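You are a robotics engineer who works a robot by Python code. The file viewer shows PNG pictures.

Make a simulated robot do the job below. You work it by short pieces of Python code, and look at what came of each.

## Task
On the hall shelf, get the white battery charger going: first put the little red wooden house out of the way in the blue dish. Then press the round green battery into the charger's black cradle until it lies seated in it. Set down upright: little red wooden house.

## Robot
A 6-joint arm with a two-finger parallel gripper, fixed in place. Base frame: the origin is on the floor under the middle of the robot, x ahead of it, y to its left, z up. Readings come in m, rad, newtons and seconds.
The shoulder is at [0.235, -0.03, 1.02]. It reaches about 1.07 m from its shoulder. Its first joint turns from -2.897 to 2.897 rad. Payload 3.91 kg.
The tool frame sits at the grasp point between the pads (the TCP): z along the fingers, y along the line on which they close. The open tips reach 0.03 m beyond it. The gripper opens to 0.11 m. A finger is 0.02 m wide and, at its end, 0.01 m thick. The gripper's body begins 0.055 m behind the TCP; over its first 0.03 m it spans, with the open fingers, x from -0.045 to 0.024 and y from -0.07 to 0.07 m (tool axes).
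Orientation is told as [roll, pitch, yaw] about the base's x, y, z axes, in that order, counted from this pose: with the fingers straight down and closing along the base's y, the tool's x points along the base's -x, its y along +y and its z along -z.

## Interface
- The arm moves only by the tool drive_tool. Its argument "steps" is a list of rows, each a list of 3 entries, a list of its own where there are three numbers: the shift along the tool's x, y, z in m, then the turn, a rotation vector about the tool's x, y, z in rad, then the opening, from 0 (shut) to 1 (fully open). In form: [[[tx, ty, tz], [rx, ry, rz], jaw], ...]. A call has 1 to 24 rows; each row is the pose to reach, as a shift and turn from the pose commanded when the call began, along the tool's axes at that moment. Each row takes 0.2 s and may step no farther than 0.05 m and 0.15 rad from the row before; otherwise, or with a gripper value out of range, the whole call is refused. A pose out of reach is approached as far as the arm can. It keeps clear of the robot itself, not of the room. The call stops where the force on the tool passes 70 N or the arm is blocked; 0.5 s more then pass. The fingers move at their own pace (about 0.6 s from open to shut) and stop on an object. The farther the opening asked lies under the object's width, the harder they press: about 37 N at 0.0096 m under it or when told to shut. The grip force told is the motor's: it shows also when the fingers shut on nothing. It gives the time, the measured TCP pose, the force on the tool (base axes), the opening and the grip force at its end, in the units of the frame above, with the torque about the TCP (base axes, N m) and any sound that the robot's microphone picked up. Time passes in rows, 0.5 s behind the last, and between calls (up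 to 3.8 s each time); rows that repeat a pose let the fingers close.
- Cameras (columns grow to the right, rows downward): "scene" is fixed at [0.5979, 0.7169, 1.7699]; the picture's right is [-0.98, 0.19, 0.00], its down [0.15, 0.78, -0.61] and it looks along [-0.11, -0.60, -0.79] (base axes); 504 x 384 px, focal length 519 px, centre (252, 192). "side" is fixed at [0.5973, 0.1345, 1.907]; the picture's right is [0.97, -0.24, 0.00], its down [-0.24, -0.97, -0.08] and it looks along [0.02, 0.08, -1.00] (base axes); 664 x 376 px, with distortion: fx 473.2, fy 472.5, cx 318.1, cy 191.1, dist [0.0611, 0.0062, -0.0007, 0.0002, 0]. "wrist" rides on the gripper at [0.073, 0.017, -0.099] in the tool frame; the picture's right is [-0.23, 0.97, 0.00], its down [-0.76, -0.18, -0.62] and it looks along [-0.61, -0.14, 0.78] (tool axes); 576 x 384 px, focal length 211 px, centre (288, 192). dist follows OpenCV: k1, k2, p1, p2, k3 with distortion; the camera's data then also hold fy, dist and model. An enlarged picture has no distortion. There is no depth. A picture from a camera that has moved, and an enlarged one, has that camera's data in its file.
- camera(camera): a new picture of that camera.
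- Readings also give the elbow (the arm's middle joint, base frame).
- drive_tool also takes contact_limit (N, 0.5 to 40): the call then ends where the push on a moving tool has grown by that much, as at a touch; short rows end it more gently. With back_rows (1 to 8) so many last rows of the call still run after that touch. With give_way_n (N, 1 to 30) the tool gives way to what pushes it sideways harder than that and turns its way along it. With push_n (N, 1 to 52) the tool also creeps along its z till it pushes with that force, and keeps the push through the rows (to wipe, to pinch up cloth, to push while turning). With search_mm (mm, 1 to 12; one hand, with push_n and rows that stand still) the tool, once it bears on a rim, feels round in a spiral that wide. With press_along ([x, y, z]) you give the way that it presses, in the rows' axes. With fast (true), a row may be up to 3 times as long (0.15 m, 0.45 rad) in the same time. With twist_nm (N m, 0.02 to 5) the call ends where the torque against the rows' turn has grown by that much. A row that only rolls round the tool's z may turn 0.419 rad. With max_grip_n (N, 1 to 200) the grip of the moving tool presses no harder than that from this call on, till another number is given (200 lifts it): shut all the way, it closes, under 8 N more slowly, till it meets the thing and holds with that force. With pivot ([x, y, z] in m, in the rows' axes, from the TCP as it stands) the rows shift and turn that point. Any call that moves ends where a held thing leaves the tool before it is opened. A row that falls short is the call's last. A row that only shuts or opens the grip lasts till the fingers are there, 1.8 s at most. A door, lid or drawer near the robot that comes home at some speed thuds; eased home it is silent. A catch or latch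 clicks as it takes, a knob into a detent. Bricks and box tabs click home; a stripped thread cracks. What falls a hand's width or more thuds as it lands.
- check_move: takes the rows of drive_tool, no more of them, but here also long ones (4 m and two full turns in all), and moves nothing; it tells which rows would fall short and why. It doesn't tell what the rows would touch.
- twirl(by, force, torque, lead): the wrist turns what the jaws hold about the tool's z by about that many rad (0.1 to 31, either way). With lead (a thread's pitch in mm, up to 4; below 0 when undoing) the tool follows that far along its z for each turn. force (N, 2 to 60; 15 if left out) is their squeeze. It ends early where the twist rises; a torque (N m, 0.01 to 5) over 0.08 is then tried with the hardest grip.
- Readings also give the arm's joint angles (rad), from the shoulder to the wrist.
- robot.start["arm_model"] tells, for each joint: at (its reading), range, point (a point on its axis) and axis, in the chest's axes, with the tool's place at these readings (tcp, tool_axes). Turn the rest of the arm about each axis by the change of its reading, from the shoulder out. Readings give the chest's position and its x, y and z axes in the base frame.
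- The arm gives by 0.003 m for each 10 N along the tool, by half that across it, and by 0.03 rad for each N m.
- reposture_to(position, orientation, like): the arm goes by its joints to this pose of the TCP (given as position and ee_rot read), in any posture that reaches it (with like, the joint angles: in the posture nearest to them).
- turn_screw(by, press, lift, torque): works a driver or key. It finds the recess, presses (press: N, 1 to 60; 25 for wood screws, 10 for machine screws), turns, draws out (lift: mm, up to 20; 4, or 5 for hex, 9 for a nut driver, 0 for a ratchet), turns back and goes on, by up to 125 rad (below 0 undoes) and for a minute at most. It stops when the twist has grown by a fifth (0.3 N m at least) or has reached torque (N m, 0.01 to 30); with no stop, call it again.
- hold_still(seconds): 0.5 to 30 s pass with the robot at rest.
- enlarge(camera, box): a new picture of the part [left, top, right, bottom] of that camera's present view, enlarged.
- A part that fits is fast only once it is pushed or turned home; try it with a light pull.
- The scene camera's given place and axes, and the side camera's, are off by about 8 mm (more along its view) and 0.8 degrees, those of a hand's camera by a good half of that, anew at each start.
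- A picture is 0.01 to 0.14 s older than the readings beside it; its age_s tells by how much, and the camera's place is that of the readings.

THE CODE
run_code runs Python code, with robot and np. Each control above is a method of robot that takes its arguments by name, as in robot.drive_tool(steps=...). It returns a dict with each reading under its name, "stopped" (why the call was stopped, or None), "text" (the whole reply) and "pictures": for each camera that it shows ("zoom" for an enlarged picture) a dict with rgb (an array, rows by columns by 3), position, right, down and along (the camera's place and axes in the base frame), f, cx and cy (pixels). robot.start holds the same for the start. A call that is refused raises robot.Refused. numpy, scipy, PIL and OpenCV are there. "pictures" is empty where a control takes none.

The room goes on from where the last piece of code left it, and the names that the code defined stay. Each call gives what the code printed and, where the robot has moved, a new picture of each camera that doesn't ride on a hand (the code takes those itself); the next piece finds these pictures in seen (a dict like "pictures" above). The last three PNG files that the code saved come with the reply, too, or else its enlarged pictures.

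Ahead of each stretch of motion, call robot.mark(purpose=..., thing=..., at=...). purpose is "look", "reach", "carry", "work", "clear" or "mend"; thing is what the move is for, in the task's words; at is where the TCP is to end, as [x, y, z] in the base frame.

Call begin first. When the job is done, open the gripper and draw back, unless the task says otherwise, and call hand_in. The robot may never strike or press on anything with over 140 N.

Request:
begin()

```text
The code runs in /workdir/runs/start0.
time: 0.0
position: [0.3397, 0.5033, 1.2405]
ee_rot: [0.003, -0.001, -0.001]
force: [0.4, 0.7, -0.2]
torque: [0.01, 0.01, 0.01]
grip_width: 0.1102
grasp_force: 0.0
joint angles: [-1.377, 0.166, 0.0, 1.482, 0.002, 1.494, 1.375]
elbow: [0.2565, 0.0834, 1.4363]
chest position: [0.2353, 0.0006, 1.0195]
chest axes: [[1.0, 0.0, -0.0001], [0.0, 1.0, -0.0001], [0.0001, 0.0001, 1.0]]
at 0 s; pictures: scene, side
```

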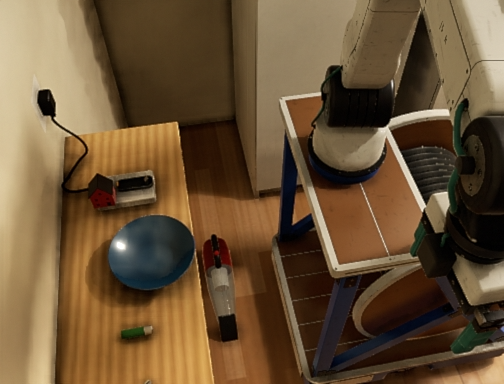

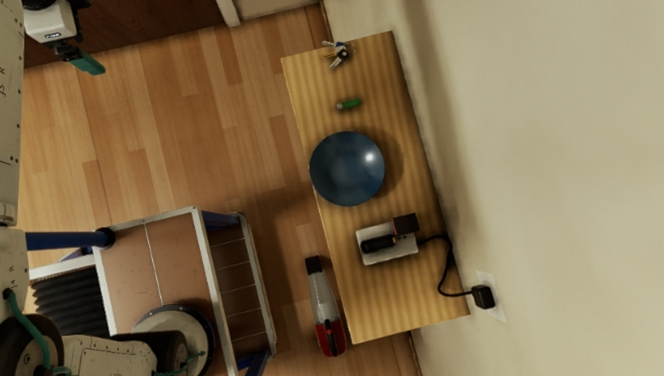

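```python
print(robot.start.keys())
print(robot.start['arm_model'])
for k,p in robot.start['pictures'].items():
    print(k,{a:b for a,b in p.items() if a!='rgb'})
z1=robot.enlarge(camera='scene',box=[75,155,175,230])
z2=robot.enlarge(camera='side',box=[340,195,450,280])
z3=robot.enlarge(camera='side',box=[320,80,380,125])
for z in (z1,z2,z3):
    p=z['pictures']['zoom']; print(p['rgb'].shape,{a:b for a,b in p.items() if a!='rgb'}); print(z['text'])
```

```text
dict_keys(['stopped', 'text', 'time', 'position', 'ee_rot', 'force', 'torque', 'grip_width', 'grasp_force', 'joint angles', 'elbow', 'chest position', 'chest axes', 'pictures', 'arm_model'])
{'at': [-1.37654, 0.16581, 0.0, 1.48109, 0.00105, 1.49348, 1.37602], 'range': [[-2.86234, 2.86234], [-1.46608, 2.05949], [0.0, 0.0], [0.03491, 2.56563], [-2.86234, 2.86234], [-2.00713, 2.00713], [-3.00197, 3.00197]], 'point': [[-0.0001, -0.0301, -0.1499], [-0.0001, -0.0301, 0.0001], [0.004, -0.0092, 0.1273], [0.0215, 0.0795, 0.4174], [0.0486, 0.2172, 0.4482], [0.1048, 0.5033, 0.4261], [0.1048, 0.5034, 0.3561]], 'axis': [[0.0001, 0.0001, -1.0], [-0.9812, 0.193, -0.0001], [0.0, 0.0, 0.0], [-0.9812, 0.193, -0.0001], [0.1925, 0.9784, -0.0758], [-0.9812, 0.1931, 0.001], [-0.0007, 0.0016, -1.0]], 'slides': [False, False, False, False, False, False, False], 'tcp': [0.1047, 0.5036, 0.2211], 'tool_axes': [[-1.0, -0.0004, 0.0007], [-0.0004, 1.0, 0.0016], [-0.0007, 0.0016, -1.0]]}
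scene {'position': array([0.5979, 0.7169, 1.7699]), 'right': array([-0.9824,  0.1869,  0.    ]), 'down': array([ 0.1482,  0.7792, -0.609 ]), 'along': array([-0.1138, -0.5983, -0.7932]), 'f': 519.3, 'cx': 252.0, 'cy': 192.0, 'age_s': 0.103}
wrist {'position': array([0.2666, 0.5204, 1.341 ]), 'right': array([2.276e-01, 9.737e-01, 3.000e-04]), 'down': array([ 0.7626, -0.1784,  0.6217]), 'along': array([ 0.6055, -0.1413, -0.7832]), 'f': 210.8, 'cx': 288.0, 'cy': 192.0, 'age_s': 0.106}
side {'position': array([0.5973, 0.1345, 1.907 ]), 'right': array([ 0.9712, -0.2383,  0.    ]), 'down': array([-0.2375, -0.9679, -0.0821]), 'along': array([ 0.0196,  0.0798, -0.9966]), 'f': 473.2, 'cx': 318.1, 'cy': 191.1, 'fy': 472.5, 'dist': array([ 0.0611,  0.0062, -0.0007,  0.0002,  0.    ]), 'model': 'radial', 'age_s': 0.118}
(384, 504, 3) {'position': array([0.5979, 0.7169, 1.7699]), 'right': array([-0.9824,  0.1869,  0.    ]), 'down': array([ 0.1482,  0.7792, -0.609 ]), 'along': array([-0.1138, -0.5983, -0.7932]), 'f': 2617.1, 'cx': 892.1, 'cy': 189.5, 'age_s': 0.103}
5.04 times; it has an f, cx and cy of its own
(377, 664, 3) {'position': array([0.5973, 0.1345, 1.907 ]), 'right': array([ 0.9712, -0.2383,  0.    ]), 'down': array([-0.2375, -0.9679, -0.0821]), 'along': array([ 0.0196,  0.0798, -0.9966]), 'f': 2096.6, 'cx': -7.4, 'cy': -17.3, 'age_s': 0.118}
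4.43 times; it has an f, cx and cy of its own
(377, 664, 3) {'position': array([0.5973, 0.1345, 1.907 ]), 'right': array([ 0.9712, -0.2383,  0.    ]), 'down': array([-0.2375, -0.9679, -0.0821]), 'along': array([ 0.0196,  0.0798, -0.9966]), 'f': 3977.9, 'cx': 64.5, 'cy': 931.8, 'age_s': 0.118}
8.41 times; it has an f, cx and cy of its own
at 0 s; pictures: 002_zoom.png, 003_zoom.png, 004_zoom.png
```

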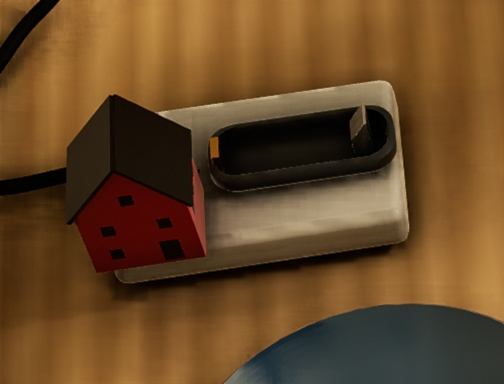

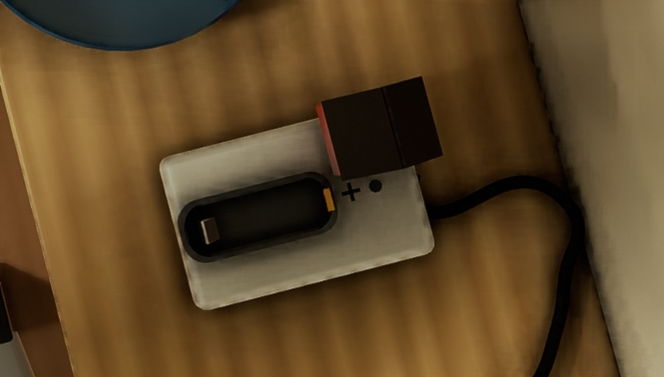

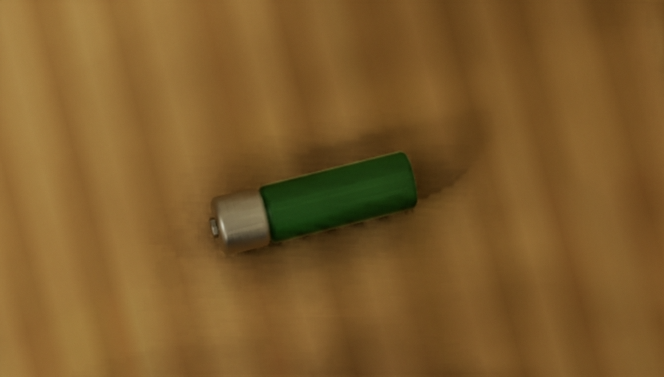

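```python
from PIL import Image
import cv2
def save(p,name,scale=1,gamma=1.0):
    a=p['rgb'] if isinstance(p,dict) else p
    a=(255*(a/255.)**gamma).astype(np.uint8)
    im=Image.fromarray(a)
    if scale!=1: im=im.resize((int(im.width*scale),int(im.height*scale)),Image.LANCZOS)
    im.save(name)
def Z(cam,box): return robot.enlarge(camera=cam,box=box)['pictures']['zoom']
A=Z('scene',[110,165,165,205]); B=Z('side',[352,225,408,262]); C=Z('scene',[110,310,165,352])
save(A,'a.png',2,0.6); save(B,'b.png',2,0.6); save(C,'c.png',2,0.7)
```

```text
at 0 s; pictures: a.png, b.png, c.png
```

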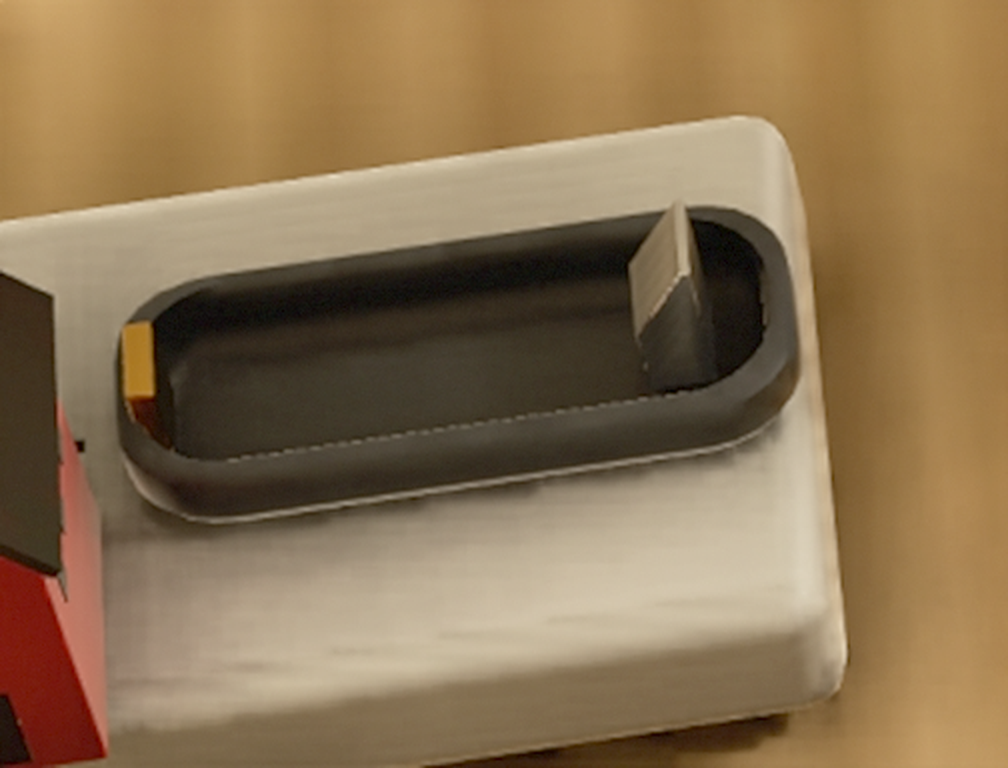

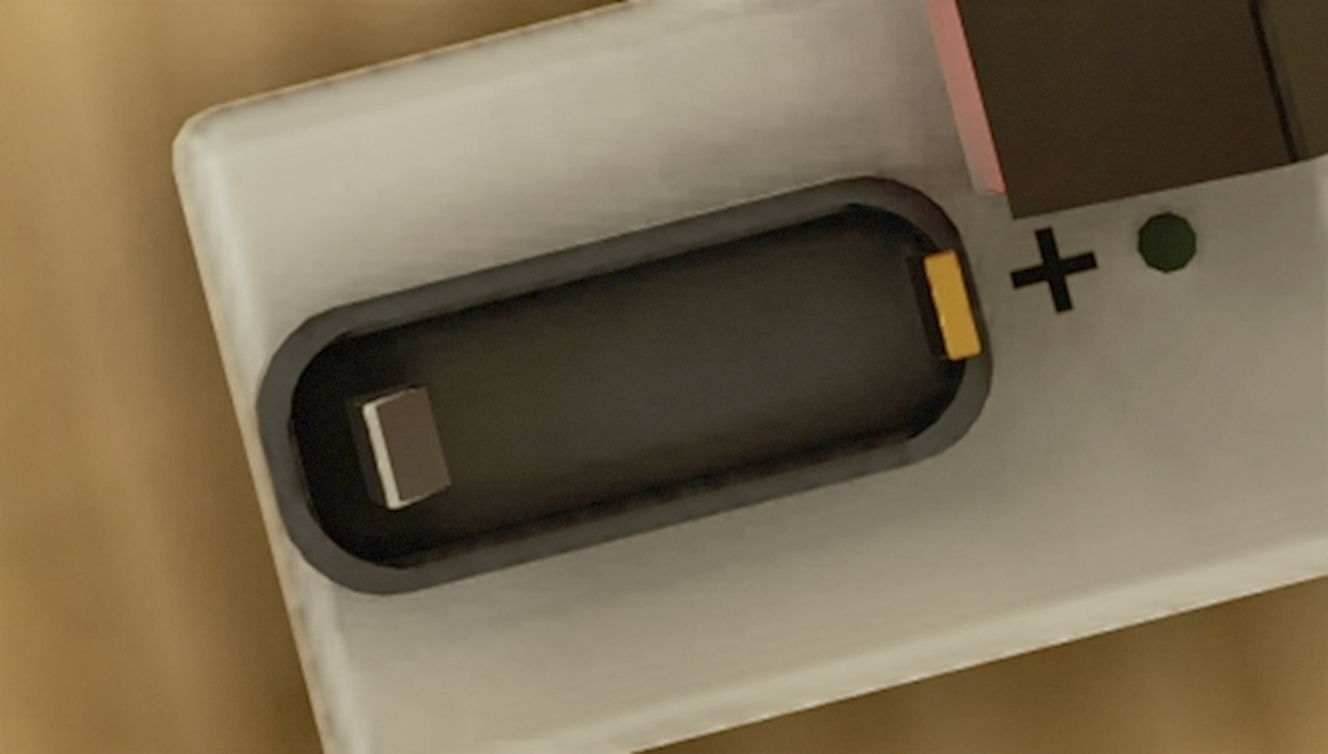

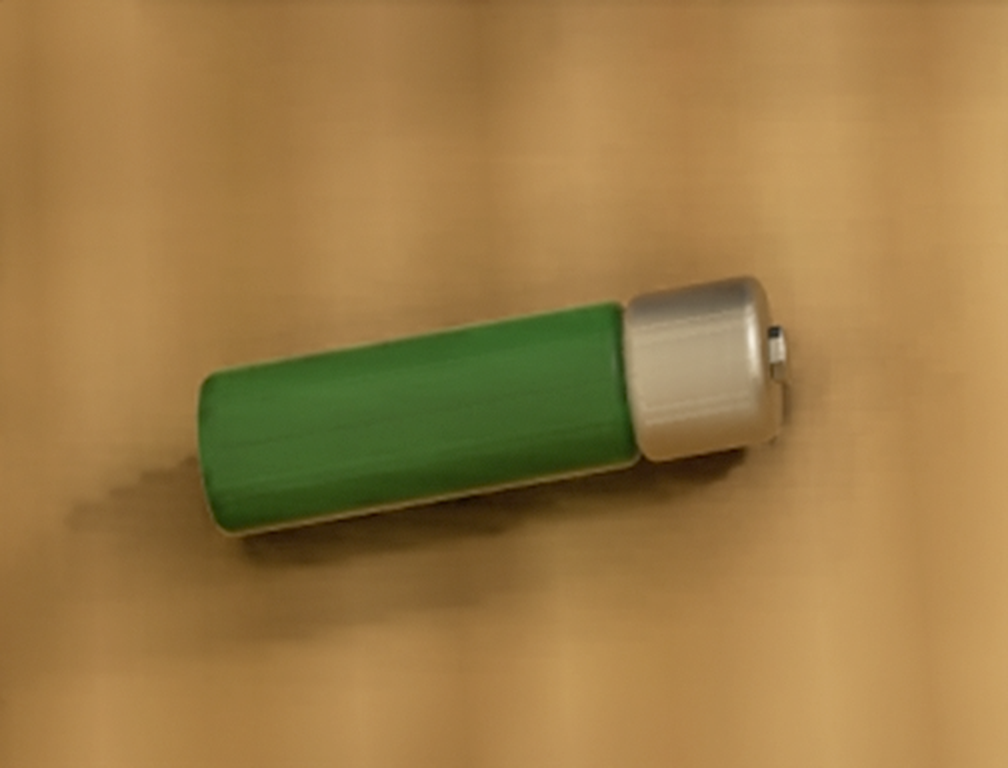

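```python
def ray(p,u,v):
    if 'dist' in p:
        K=np.array([[p['f'],0,p['cx']],[0,p.get('fy',p['f']),p['cy']],[0,0,1]])
        x,y=cv2.undistortPoints(np.array([[[u,v]]],float),K,np.array(p['dist']))[0,0]
    else:
        x=(u-p['cx'])/p['f']; y=(v-p['cy'])/p['f']
    d=x*np.array(p['right'])+y*np.array(p['down'])+np.array(p['along'])
    return np.array(p['position']),d/np.linalg.norm(d)
def tri(*obs):
    M=np.zeros((3,3));b=np.zeros(3);rs=[]
    for p,u,v in obs:
        o,d=ray(p,u,v);rs.append((o,d));P=np.eye(3)-np.outer(d,d);M+=P;b+=P@o
    X=np.linalg.solve(M,b)
    return X,[np.round((X-o)-d*((X-o)@d),4) for o,d in rs]
def onz(p,u,v,z):
    o,d=ray(p,u,v);return o+d*(z-o[2])/d[2]
def proj(p,X):
    v=np.array(X)-np.array(p['position']);zz=v@np.array(p['along'])
    return np.array([p['cx']+p['f']*(v@np.array(p['right']))/zz,p['cy']+p['f']*(v@np.array(p['down']))/zz])
np.set_printoptions(precision=4,suppress=True)
S1=z1['pictures']['zoom'];S2=z2['pictures']['zoom'];S3=z3['pictures']['zoom']
pts={
'gold top':((A,138/2,360/2),(B,951/2,305/2)),
'spring top +y':((A,686/2,275/2),(B,367/2,403/2)),
'spring top -y':((A,679/2,203/2),(B,394/2,507/2)),
'nub':((C,780/2,350/2),(S3,212,227)),
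'ridge +y':((S1,113,172),(S2,383,87)),
'ridge -y':((S1,113,95),(S2,403,168)),
'eave -x +y':((S1,193,206),(S2,322,101)),
'eave -x -y':((S1,191,130),(S2,341,179)),
'eave +x +y':((S1,67,224),(S2,422,77)),
'eave +x -y':((S1,67,148),(S2,442,156)),
}
for k,o in pts.items(): print(k,*tri(*o))
sc=robot.start['pictures']['scene'];sd=robot.start['pictures']['side']
print('shelf corner',*tri((sc,178,122),(sd,353,344)))
D=Z('scene',[95,205,205,300]);E=Z('side',[300,122,395,215])
save(D,'a.png',2,0.7); save(E,'b.png',2,0.7); save(robot.start['pictures']['wrist'],'c.png',2,0.8)
```

```text
gold top [0.7309 0.0827 1.0162] [array([0., 0., 0.]), array([-0., -0., -0.])]
spring top +y [0.6756 0.0872 1.0223] [array([0.0005, 0.    , 0.    ]), array([-0.0005, -0.    , -0.    ])]
spring top -y [0.6756 0.0774 1.0222] [array([0.0005, 0.    , 0.    ]), array([-0.0005, -0.    , -0.    ])]
nub [0.6905 0.363  0.9816] [array([-0.0011, -0.    , -0.0001]), array([0.0011, 0.    , 0.0001])]
ridge +y [0.7574 0.1237 1.0597] [array([-0.0004, -0.    , -0.0001]), array([0.0004, 0.    , 0.0001])]
ridge -y [0.7567 0.0904 1.0615] [array([-0.0004, -0.    , -0.0001]), array([0.0004, 0.    , 0.0001])]
eave -x +y [0.7357 0.1238 1.0351] [array([-0.0001, -0.    , -0.    ]), array([0.0001, 0.    , 0.    ])]
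eave -x -y [0.735  0.0908 1.0374] [array([-0.0002, -0.    , -0.    ]), array([0.0002, 0.    , 0.    ])]
eave +x +y [0.7789 0.1236 1.035 ] [array([-0.0004, -0.    , -0.0001]), array([0.0004, 0.    , 0.0001])]
eave +x -y [0.7785 0.09   1.0362] [array([-0.0006, -0.    , -0.0001]), array([0.0006, 0.    , 0.0001])]
shelf corner [ 0.6075 -0.0902  0.9837] [array([ 0.0027, -0.    ,  0.    ]), array([-0.0027,  0.    , -0.    ])]
at 0 s; pictures: a.png, b.png, c.png
```

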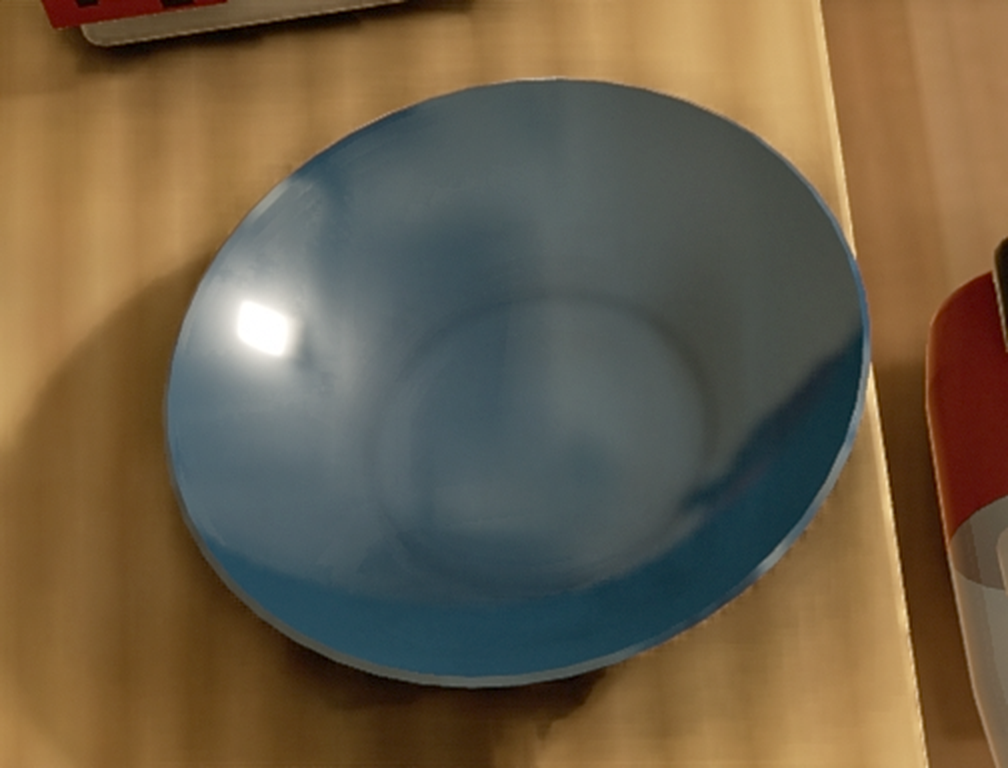

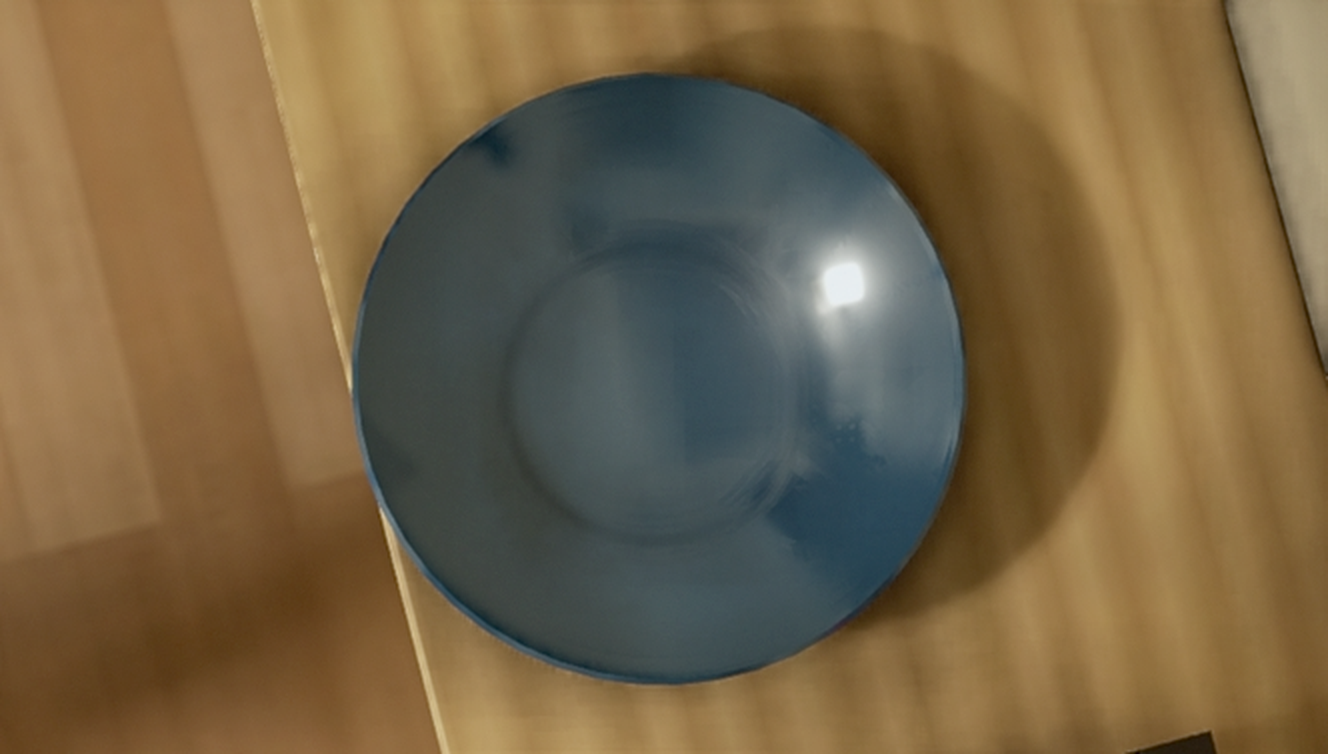

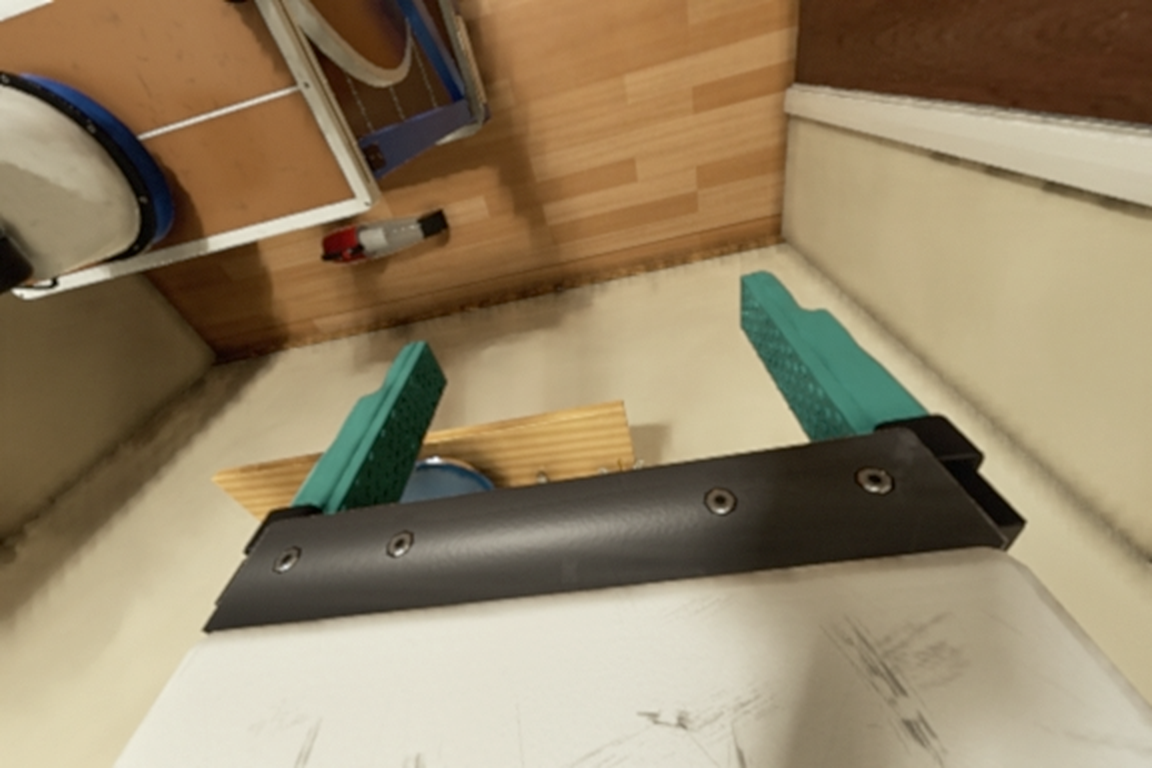

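```python
F=Z('scene',[80,168,135,215]);G=Z('side',[0,0,140,110]);H=Z('scene',[370,150,504,384])
save(F,'a.png',2,0.6); save(G,'b.png',2,0.6); save(H,'c.png',2,0.6)
for z in (0.97,0.975,0.98):
    print(z,'wall edge',onz(sd,391,31,z),onz(sd,469,314,z),onz(S2,520,5,z),onz(S2,617,375,z),'front',onz(sd,281,58,z),onz(sd,353,344,z))
    print('   scene',onz(sc,65,137,z),onz(sc,56,380,z),onz(sc,178,122,z),onz(sc,213,380,z))
# dish rim fit
from scipy.optimize import least_squares
rimD=np.array([(165,410),(550,77),(870,335),(480,687),(250,212),(760,575),(240,592),(780,152)])/2
rimE=np.array([(353,380),(655,72),(966,380),(660,685),(440,165),(878,162),(880,592),(442,595)])/2
def res(q,sets):
    r=[]
    for p,ps in sets:
        for u,v in ps: X=onz(p,u,v,q[2]); r.append(np.hypot(*(X[:2]-q[:2]))-q[3])
    return r
r=least_squares(res,[.68,.23,1.0,.07],args=([(D,rimD),(E,rimE)],));print('rim',r.x,r.fun)
fD=np.array([(372,460),(555,292),(714,420),(530,597)])/2; fE=np.array([(506,390),(650,243),(797,390),(650,541)])/2
r=least_squares(res,[.68,.23,1.0,.04],args=([(D,fD),(E,fE)],));print('floor',r.x,r.fun)
```

```text
0.97 wall edge [0.8367 0.4907 0.97  ] [ 0.8413 -0.0909  0.97  ] [0.8428 0.1435 0.97  ] [ 0.8421 -0.025   0.97  ] front [0.6073 0.4901 0.97  ] [ 0.6105 -0.0935  0.97  ]
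   scene [ 0.8441 -0.1043  0.97  ] [0.843  0.4117 0.97  ] [ 0.6049 -0.1042  0.97  ] [0.6087 0.4563 0.97  ]
0.975 wall edge [0.8354 0.4888 0.975 ] [ 0.84   -0.0897  0.975 ] [0.8415 0.1434 0.975 ] [ 0.8408 -0.0242  0.975 ] front [0.6072 0.4882 0.975 ] [ 0.6104 -0.0923  0.975 ]
   scene [ 0.8425 -0.0992  0.975 ] [0.8415 0.4136 0.975 ] [ 0.6048 -0.0991  0.975 ] [0.6086 0.4579 0.975 ]
0.98 wall edge [0.8342 0.4869 0.98  ] [ 0.8387 -0.0885  0.98  ] [0.8402 0.1434 0.98  ] [ 0.8395 -0.0233  0.98  ] front [0.6072 0.4863 0.98  ] [ 0.6103 -0.0911  0.98  ]
   scene [ 0.841  -0.0941  0.98  ] [0.84   0.4155 0.98  ] [ 0.6048 -0.0939  0.98  ] [0.6085 0.4596 0.98  ]
rim [0.6788 0.2352 1.0112 0.073 ] [ 0.0006  0.0008  0.0001  0.0013  0.0006  0.0003  0.0003  0.0006 -0.0007
 -0.0004 -0.0011 -0.0003 -0.0008 -0.0004 -0.0008 -0.0001]
floor [0.6786 0.2355 0.9805 0.0366] [ 0.0001  0.0011  0.0001  0.0011 -0.0011 -0.0001 -0.0012 -0.    ]
at 0 s; pictures: a.png, b.png, c.png
```

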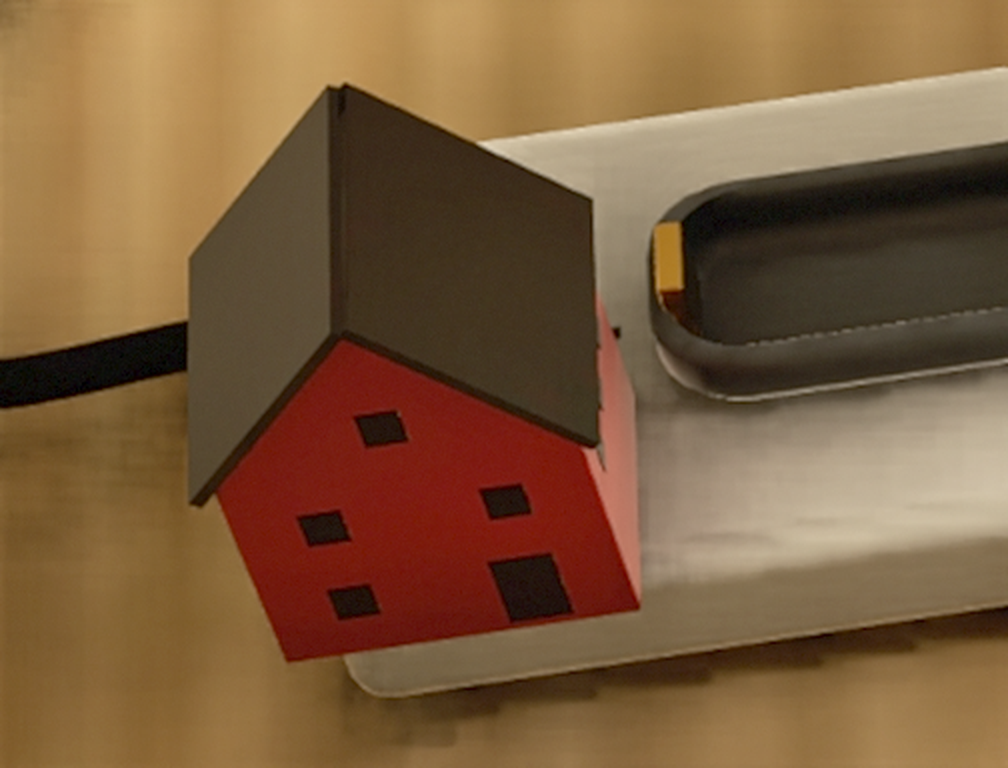

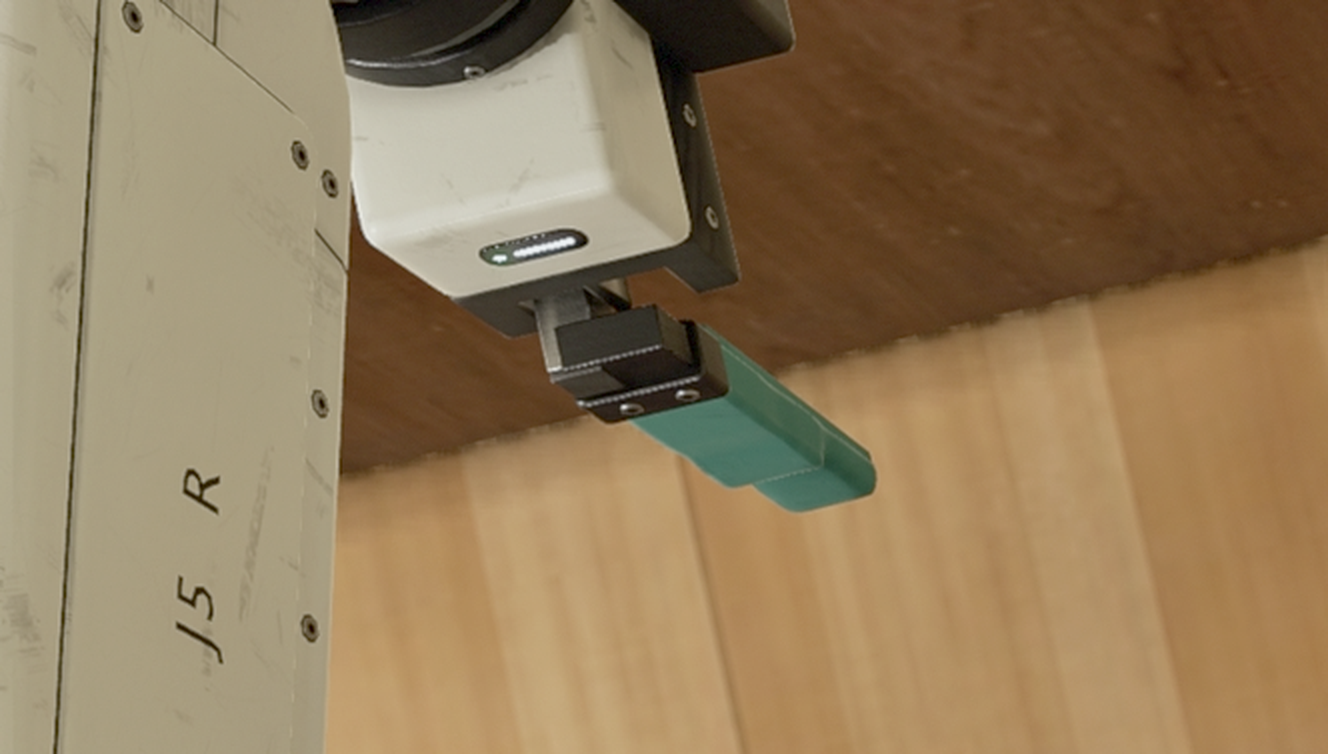

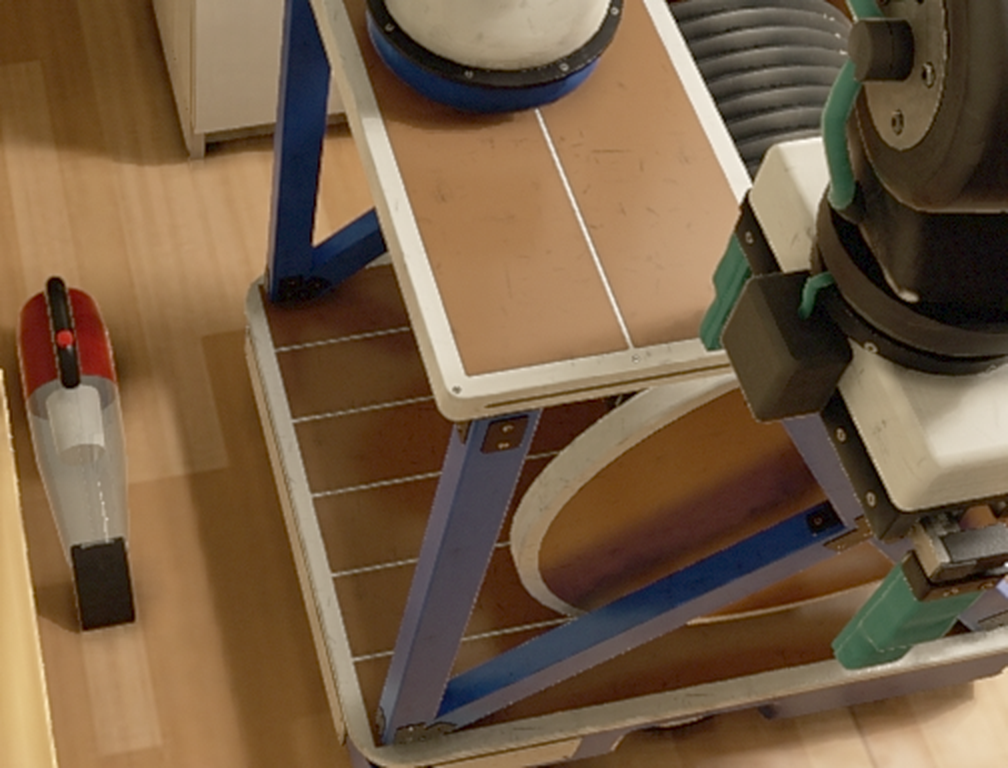

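```python
P0=np.array(robot.start['position'])
X,e=tri((G,795/2,48/2),(H,722/2,335/2));print('box corner',X-P0,e)
X,e=tri((G,689/2,114/2),(H,749/2,237/2));print('screw?',X-P0,e)
X,e=tri((G,711/2,216/2),(H,749/2,237/2));print('screw',X-P0,e)
for nm,d in {'tip-y in +x':[.01,-.055,-.03],'tip-y out +x':[.01,-.065,-.03],'tip-y out -x':[-.01,-.065,-.03],'tip+y out +x':[.01,.065,-.03],'tip+y in +x':[.01,.055,-.03],'tip+y out -x':[-.01,.065,-.03]}.items():
    print(nm,proj(G,P0+d)*2,proj(H,P0+d)*2,proj(robot.start['pictures']['wrist'],P0+d)*2)
def ony(p,u,v,y):
    o,d=ray(p,u,v);return o+d*(y-o[1])/d[1]
print('house base',ony(F,287/2,660/2,0.122),ony(F,640/2,607/2,0.122),ony(F,217/2,492/2,0.122),ony(F,583/2,448/2,0.122))
print('house base -x -y corner', onz(B,982/2,193/2,1.0))
I=Z('scene',[330,0,504,250]);J=Z('scene',[20,70,130,200])
save(I,'a.png',2,0.6);save(J,'b.png',2,0.7)
print('plug',tri((sc,46,100),(sd,484,296)))
```

```text
box corner [ 0.0445 -0.0234  0.073 ] [array([-0.0018,  0.0002,  0.0008]), array([ 0.0018, -0.0002, -0.0008])]
screw? [ 0.0322 -0.0438  0.0945] [array([-0.0008,  0.0001,  0.0004]), array([ 0.0008, -0.0001, -0.0004])]
screw [ 0.0244 -0.0538  0.0773] [array([-0.0018,  0.0002,  0.0008]), array([ 0.0018, -0.0002, -0.0008])]
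tip-y in +x [878.5419 437.9822] [702.5794 392.618 ] [443.0018 371.3111]
tip-y out +x [887.8575 481.4187] [692.7058 369.4382] [419.1347 376.003 ]
tip-y out -x [797.9197 502.7704] [743.1322 360.7344] [394.0138 333.066 ]
tip+y out +x [768.3568 -75.7862] [837.4935 709.3489] [765.5009 307.9124]
tip+y in +x [777.4274 -33.4919] [824.9454 679.8902] [735.7877 313.7536]
tip+y out -x [679.6438 -55.0425] [894.2994 698.0692] [768.3123 252.9041]
house base [0.7766 0.122  1.0033] [0.7378 0.122  1.0034] [0.7767 0.122  1.0345] [0.7379 0.122  1.0328]
house base -x -y corner [0.7388 0.0912 1.    ]
plug (array([ 0.8275, -0.0287,  1.1395]), [array([-0., -0., -0.]), array([0., 0., 0.])])
at 0 s; pictures: a.png, b.png
```

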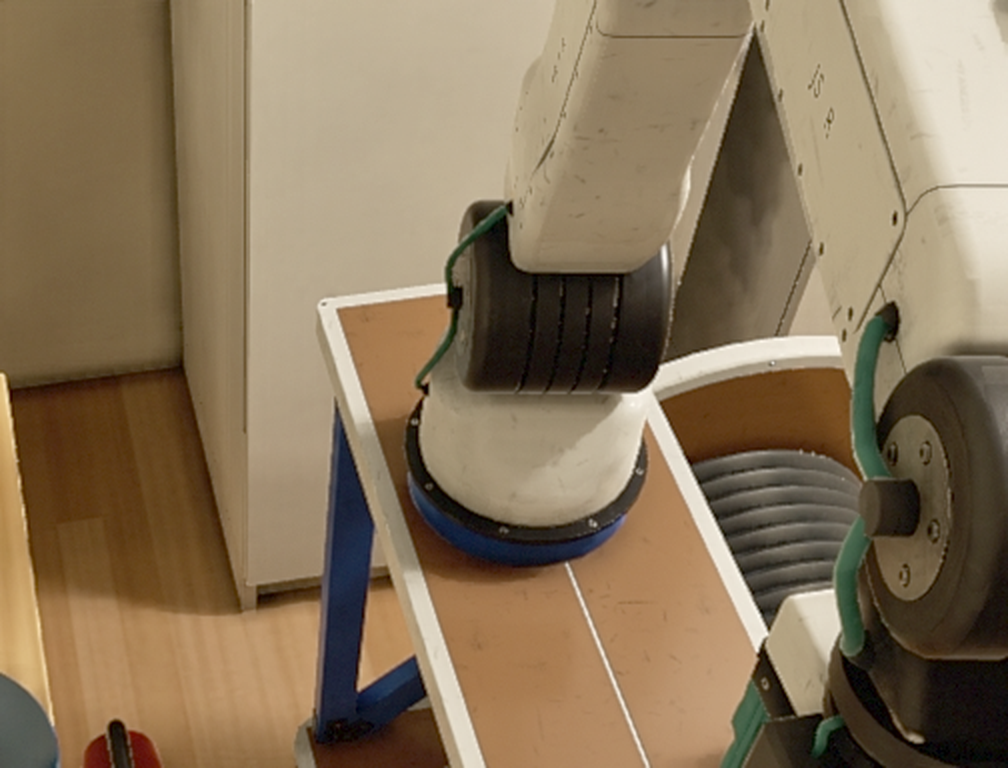

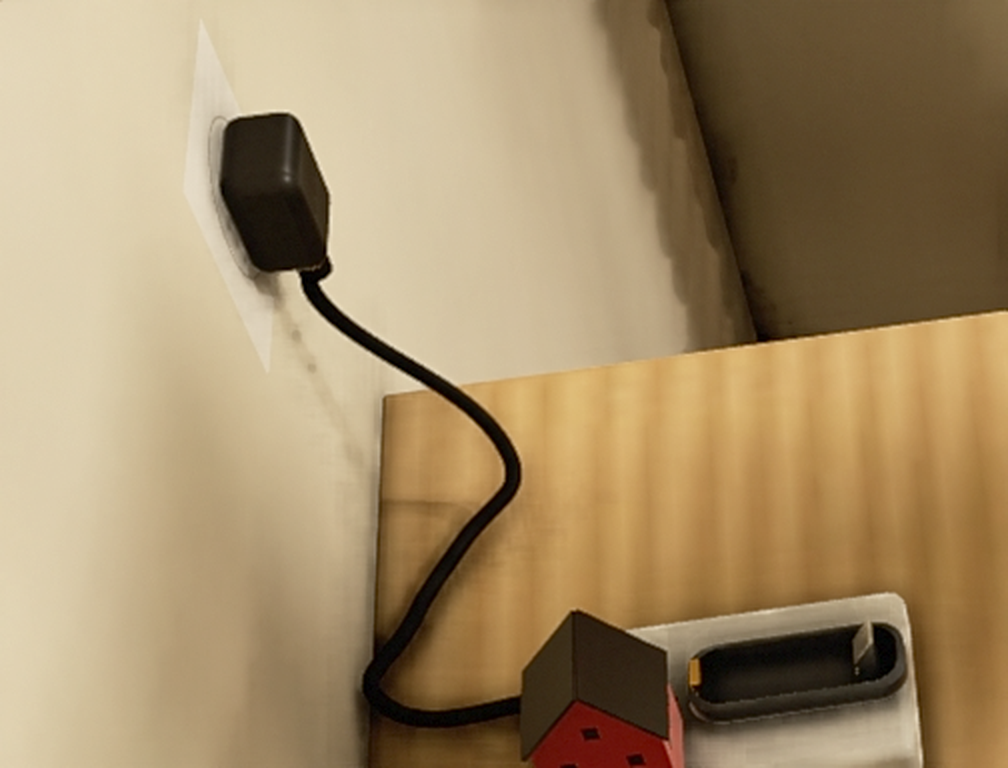

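```python
from scipy.spatial.transform import Rotation as Rot, Slerp
from scipy.interpolate import CubicSpline, PchipInterpolator
R0=np.diag([-1.,1,-1])
def RR(r,p,y): return Rot.from_euler('xyz',[r,p,y]).as_matrix()@R0
cmd={'p':np.array(robot.start['position'],float),'R':RR(*robot.start['ee_rot']),'j':1.0}
last=robot.start
def rows_of(poses):
    return [[list(map(float,cmd['R'].T@(p-cmd['p']))),list(map(float,Rot.from_matrix(cmd['R'].T@R).as_rotvec())),float(j)] for p,R,j in poses]
def show(r):
    print({k:r[k] for k in ('stopped','time','position','ee_rot','force','torque','grip_width','grasp_force','joint angles') if k in r})
def drive(poses,**kw):
    global last
    r=robot.drive_tool(steps=rows_of(poses),**kw); last=r
    if r['stopped']: cmd.update(p=np.array(r['position'],float),R=RR(*r['ee_rot']),j=poses[-1][2])
    else: cmd.update(p=np.array(poses[-1][0],float),R=poses[-1][1],j=poses[-1][2])
    print(r['text']); return r
def ease(n,a=0.3):
    t=(np.arange(n)+.5)/n; v=np.minimum(1,np.minimum(t,1-t)/a); v=np.sin(v*np.pi/2); return np.cumsum(v)/v.sum()
def bez(ctrl,t):
    c=[np.array(x,float) for x in ctrl]
    while len(c)>1: c=[(1-t)*a+t*b for a,b in zip(c[:-1],c[1:])]
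    return c[0]
def path(ctrl,R=None,j=None,n=None,vmax=0.045,rspan=(0,1),jspan=(0,1)):
    R=cmd['R'] if R is None else R; j=cmd['j'] if j is None else j
    c=[cmd['p']]+list(ctrl); ts=np.linspace(0,1,400); P=np.array([bez(c,t) for t in ts])
    s=np.r_[0,np.cumsum(np.linalg.norm(np.diff(P,axis=0),axis=1))]; L=s[-1]
    rv=Rot.from_matrix(R@cmd['R'].T).as_rotvec()
    if n is None:
        n=2
        while np.diff(np.r_[0,ease(n)]).max()*max(L/vmax,np.linalg.norm(rv)/0.14/(rspan[1]-rspan[0]))>1: n+=1
    out=[]
    for e in ease(n):
        p=np.array([np.interp(e*L,s,P[:,k]) for k in range(3)])
        er=np.clip((e-rspan[0])/(rspan[1]-rspan[0]),0,1); ej=np.clip((e-jspan[0])/(jspan[1]-jspan[0]),0,1)
        out.append((p,Rot.from_rotvec(rv*er).as_matrix()@cmd['R'],cmd['j']+(j-cmd['j'])*ej))
    return out
views=[]
def snap(name,boxes={}):
    r=robot.camera(camera='wrist'); v={'name':name,'p':np.array(last['position']),'rot':last['ee_rot'],'w':last['grip_width'],'q':last['joint angles'],'wrist':r['pictures']['wrist']}
    for k,(c,b) in boxes.items(): v[k]=Z(c,b)
    views.append(v); return v
Rh=RR(0,-0.12,0)
hov=np.array([0.748,0.107,1.12])
ps=path([[0.56,0.36,1.24],[0.73,0.13,1.20],hov],R=Rh,j=0.55)
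print(len(ps),robot.check_move(steps=rows_of(ps))['text'])
robot.mark(purpose='reach',thing='little red wooden house',at=[0.757,0.107,1.045])
drive(ps)
v1=snap('hover house',{'wz':('wrist',[200,90,380,210]),'sc':('scene',[40,100,180,220]),'sd':('side',[340,170,470,290])})
save(v1['wrist'],'a.png',2,0.8);save(v1['wz'],'b.png',2,0.7);save(v1['sc'],'c.png',2,0.7)
```

```text
18 every row is in reach
time: 4.0
position: [0.7476, 0.1065, 1.121]
ee_rot: [0.0, -0.118, 0.003]
force: [0.7, -0.1, 0.5]
torque: [0.0, 0.0, 0.01]
grip_width: 0.0609
grasp_force: 0.1
joint angles: [-0.274, 0.119, 0.0, 1.824, -0.037, 1.087, 0.286]
elbow: [0.3254, -0.0078, 1.4403]
joints allow a turn about the tool's z of: [2.618, -3.316]
chest position: [0.2353, 0.0005, 1.0195]
chest axes: [[1.0, 0.0, -0.0001], [0.0, 1.0, 0.0], [0.0001, 0.0, 1.0]]
at 4 s; pictures: scene, side, a.png, b.png, c.png
```

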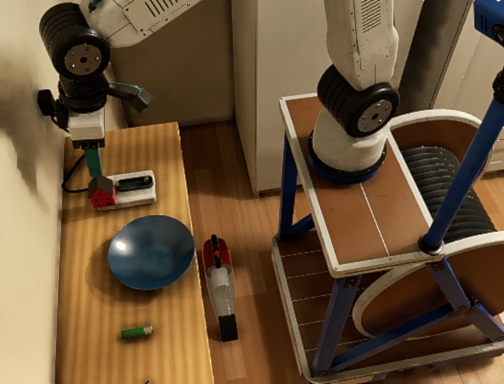

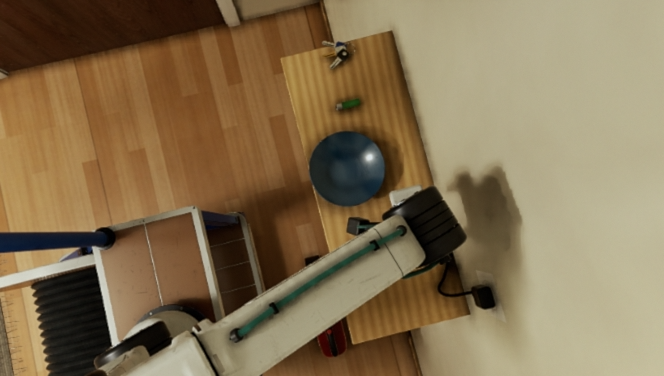

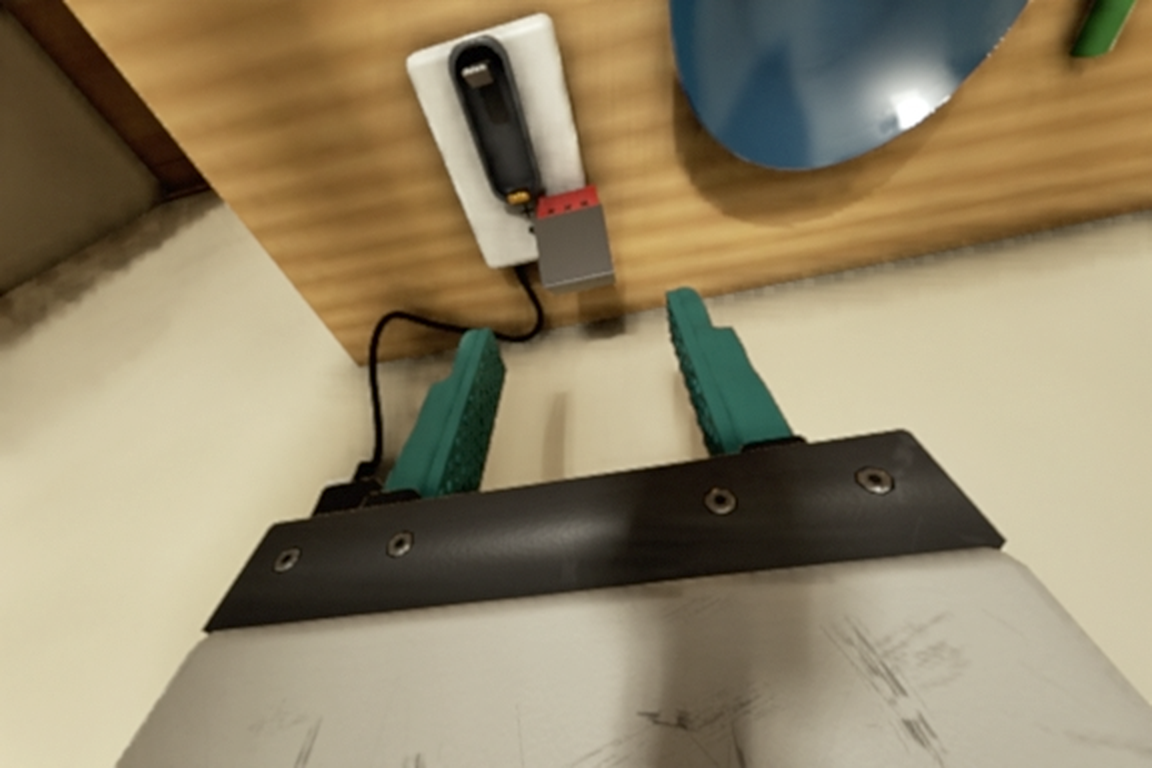

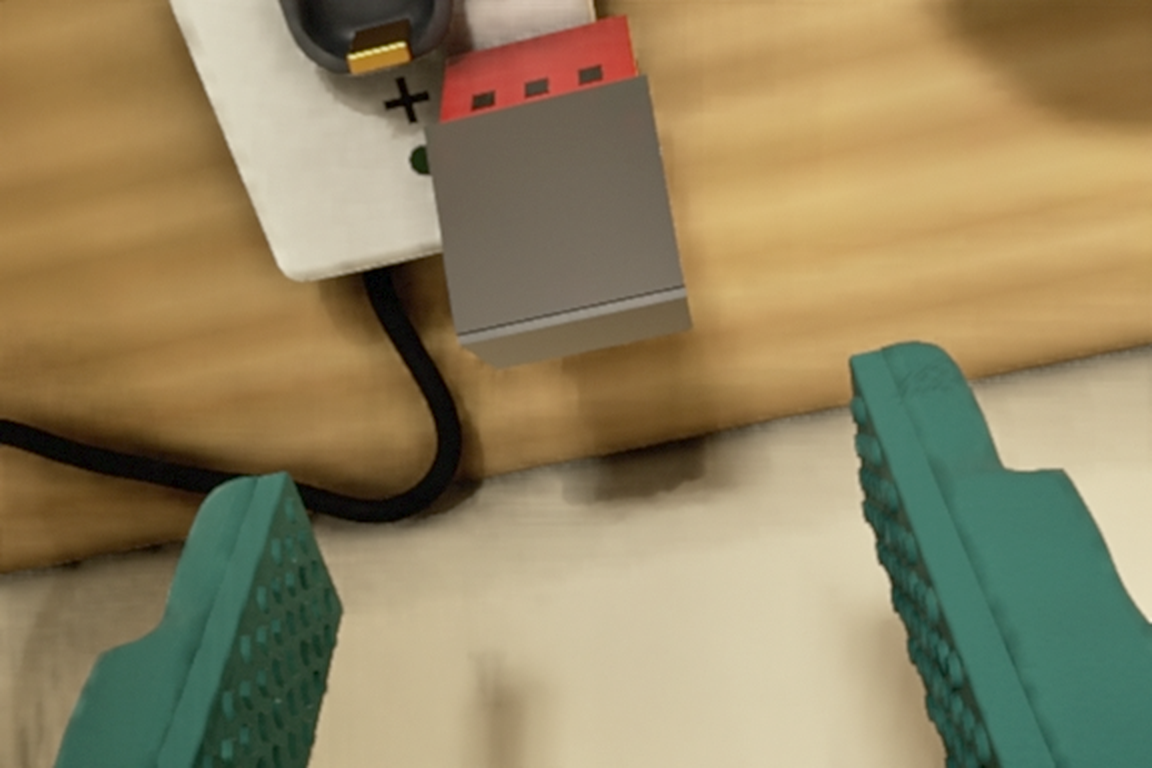

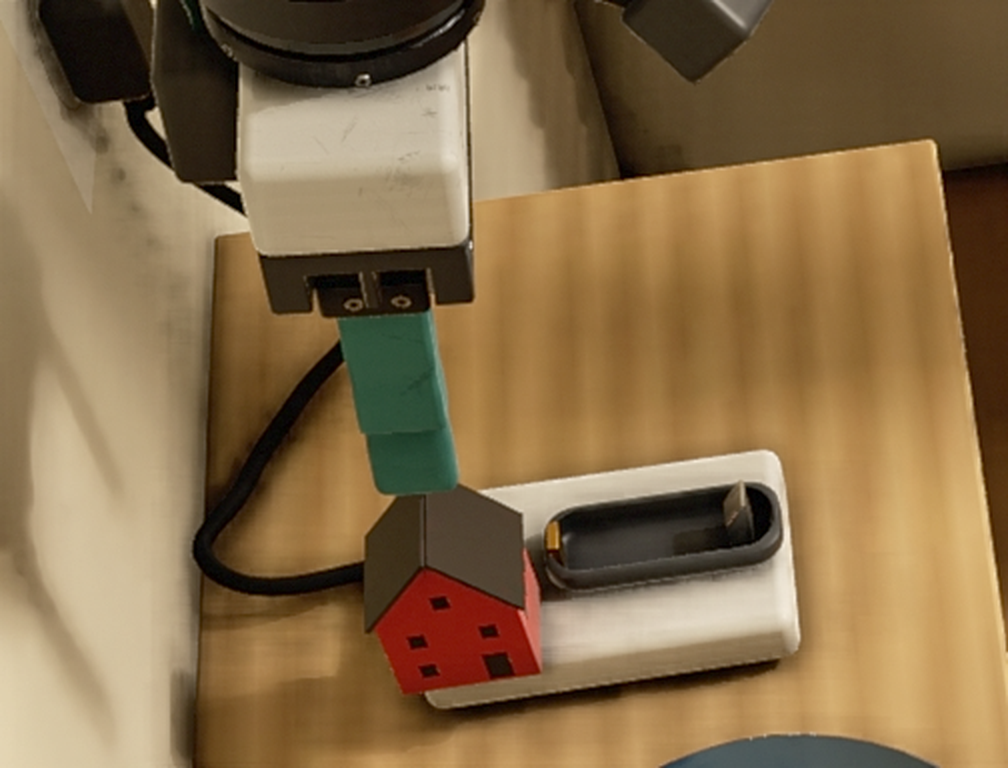

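```python
v1['wc']=Z('wrist',[195,5,345,115]); v1['wb']=Z('wrist',[486,0,576,60]); v1['sd2']=Z('side',[335,175,435,250])
save(v1['wc'],'a.png',2,0.6);save(v1['wb'],'b.png',2,0.7);save(v1['sd2'],'c.png',2,0.6)
for k,o in pts.items():
    X=tri(*o)[0]; print(k,proj(v1['wz'],X)*2,proj(v1['wc'],X)*2)
Rt=RR(*v1['rot'])
for sx in (1,-1):
  for sy in (1,-1):
    X=v1['p']+Rt@np.array([sx*.01,sy*v1['w']/2,.03]); print(sx,sy,proj(v1['wz'],X)*2,proj(v1['sc'],X)*2)
w=v1['wrist'];print(Rt.T@(w['position']-v1['p']),Rt.T@w['right'],Rt.T@w['down'],Rt.T@w['along'])
```

```text
gold top [353.7801  51.3818] [473.1475 649.5236]
spring top +y [ 219.4393 -442.3918] [326.5976 110.8749]
spring top -y [ 136.8168 -415.9766] [236.4662 139.6907]
nub [ 2708.6656 -1053.3892] [3042.0501 -555.6514]
ridge +y [700.493  315.8732] [851.3705 938.0526]
ridge -y [446.3343 372.2943] [574.1133 999.6013]
eave -x +y [656.9722  70.0338] [803.8944 669.8708]
eave -x -y [409.318 130.904] [533.7329 736.273 ]
eave +x +y [705.2963 351.5263] [856.6104 976.9459]
eave +x -y [490.0759 398.6924] [ 621.8302 1028.3985]
1 1 [833.2492 309.3768] [461.3169 525.2049]
1 -1 [268.8991 429.5413] [457.1544 353.8758]
-1 1 [852.4298 475.0166] [381.8947 530.871 ]
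-1 -1 [330.2609 576.88  ] [380.9186 358.5226]
[ 0.0727  0.0171 -0.0992] [-0.2273  0.9738  0.0014] [-0.7628 -0.1772 -0.6218] [-0.6053 -0.1425  0.7831]
at 4 s; pictures: a.png, b.png, c.png
```

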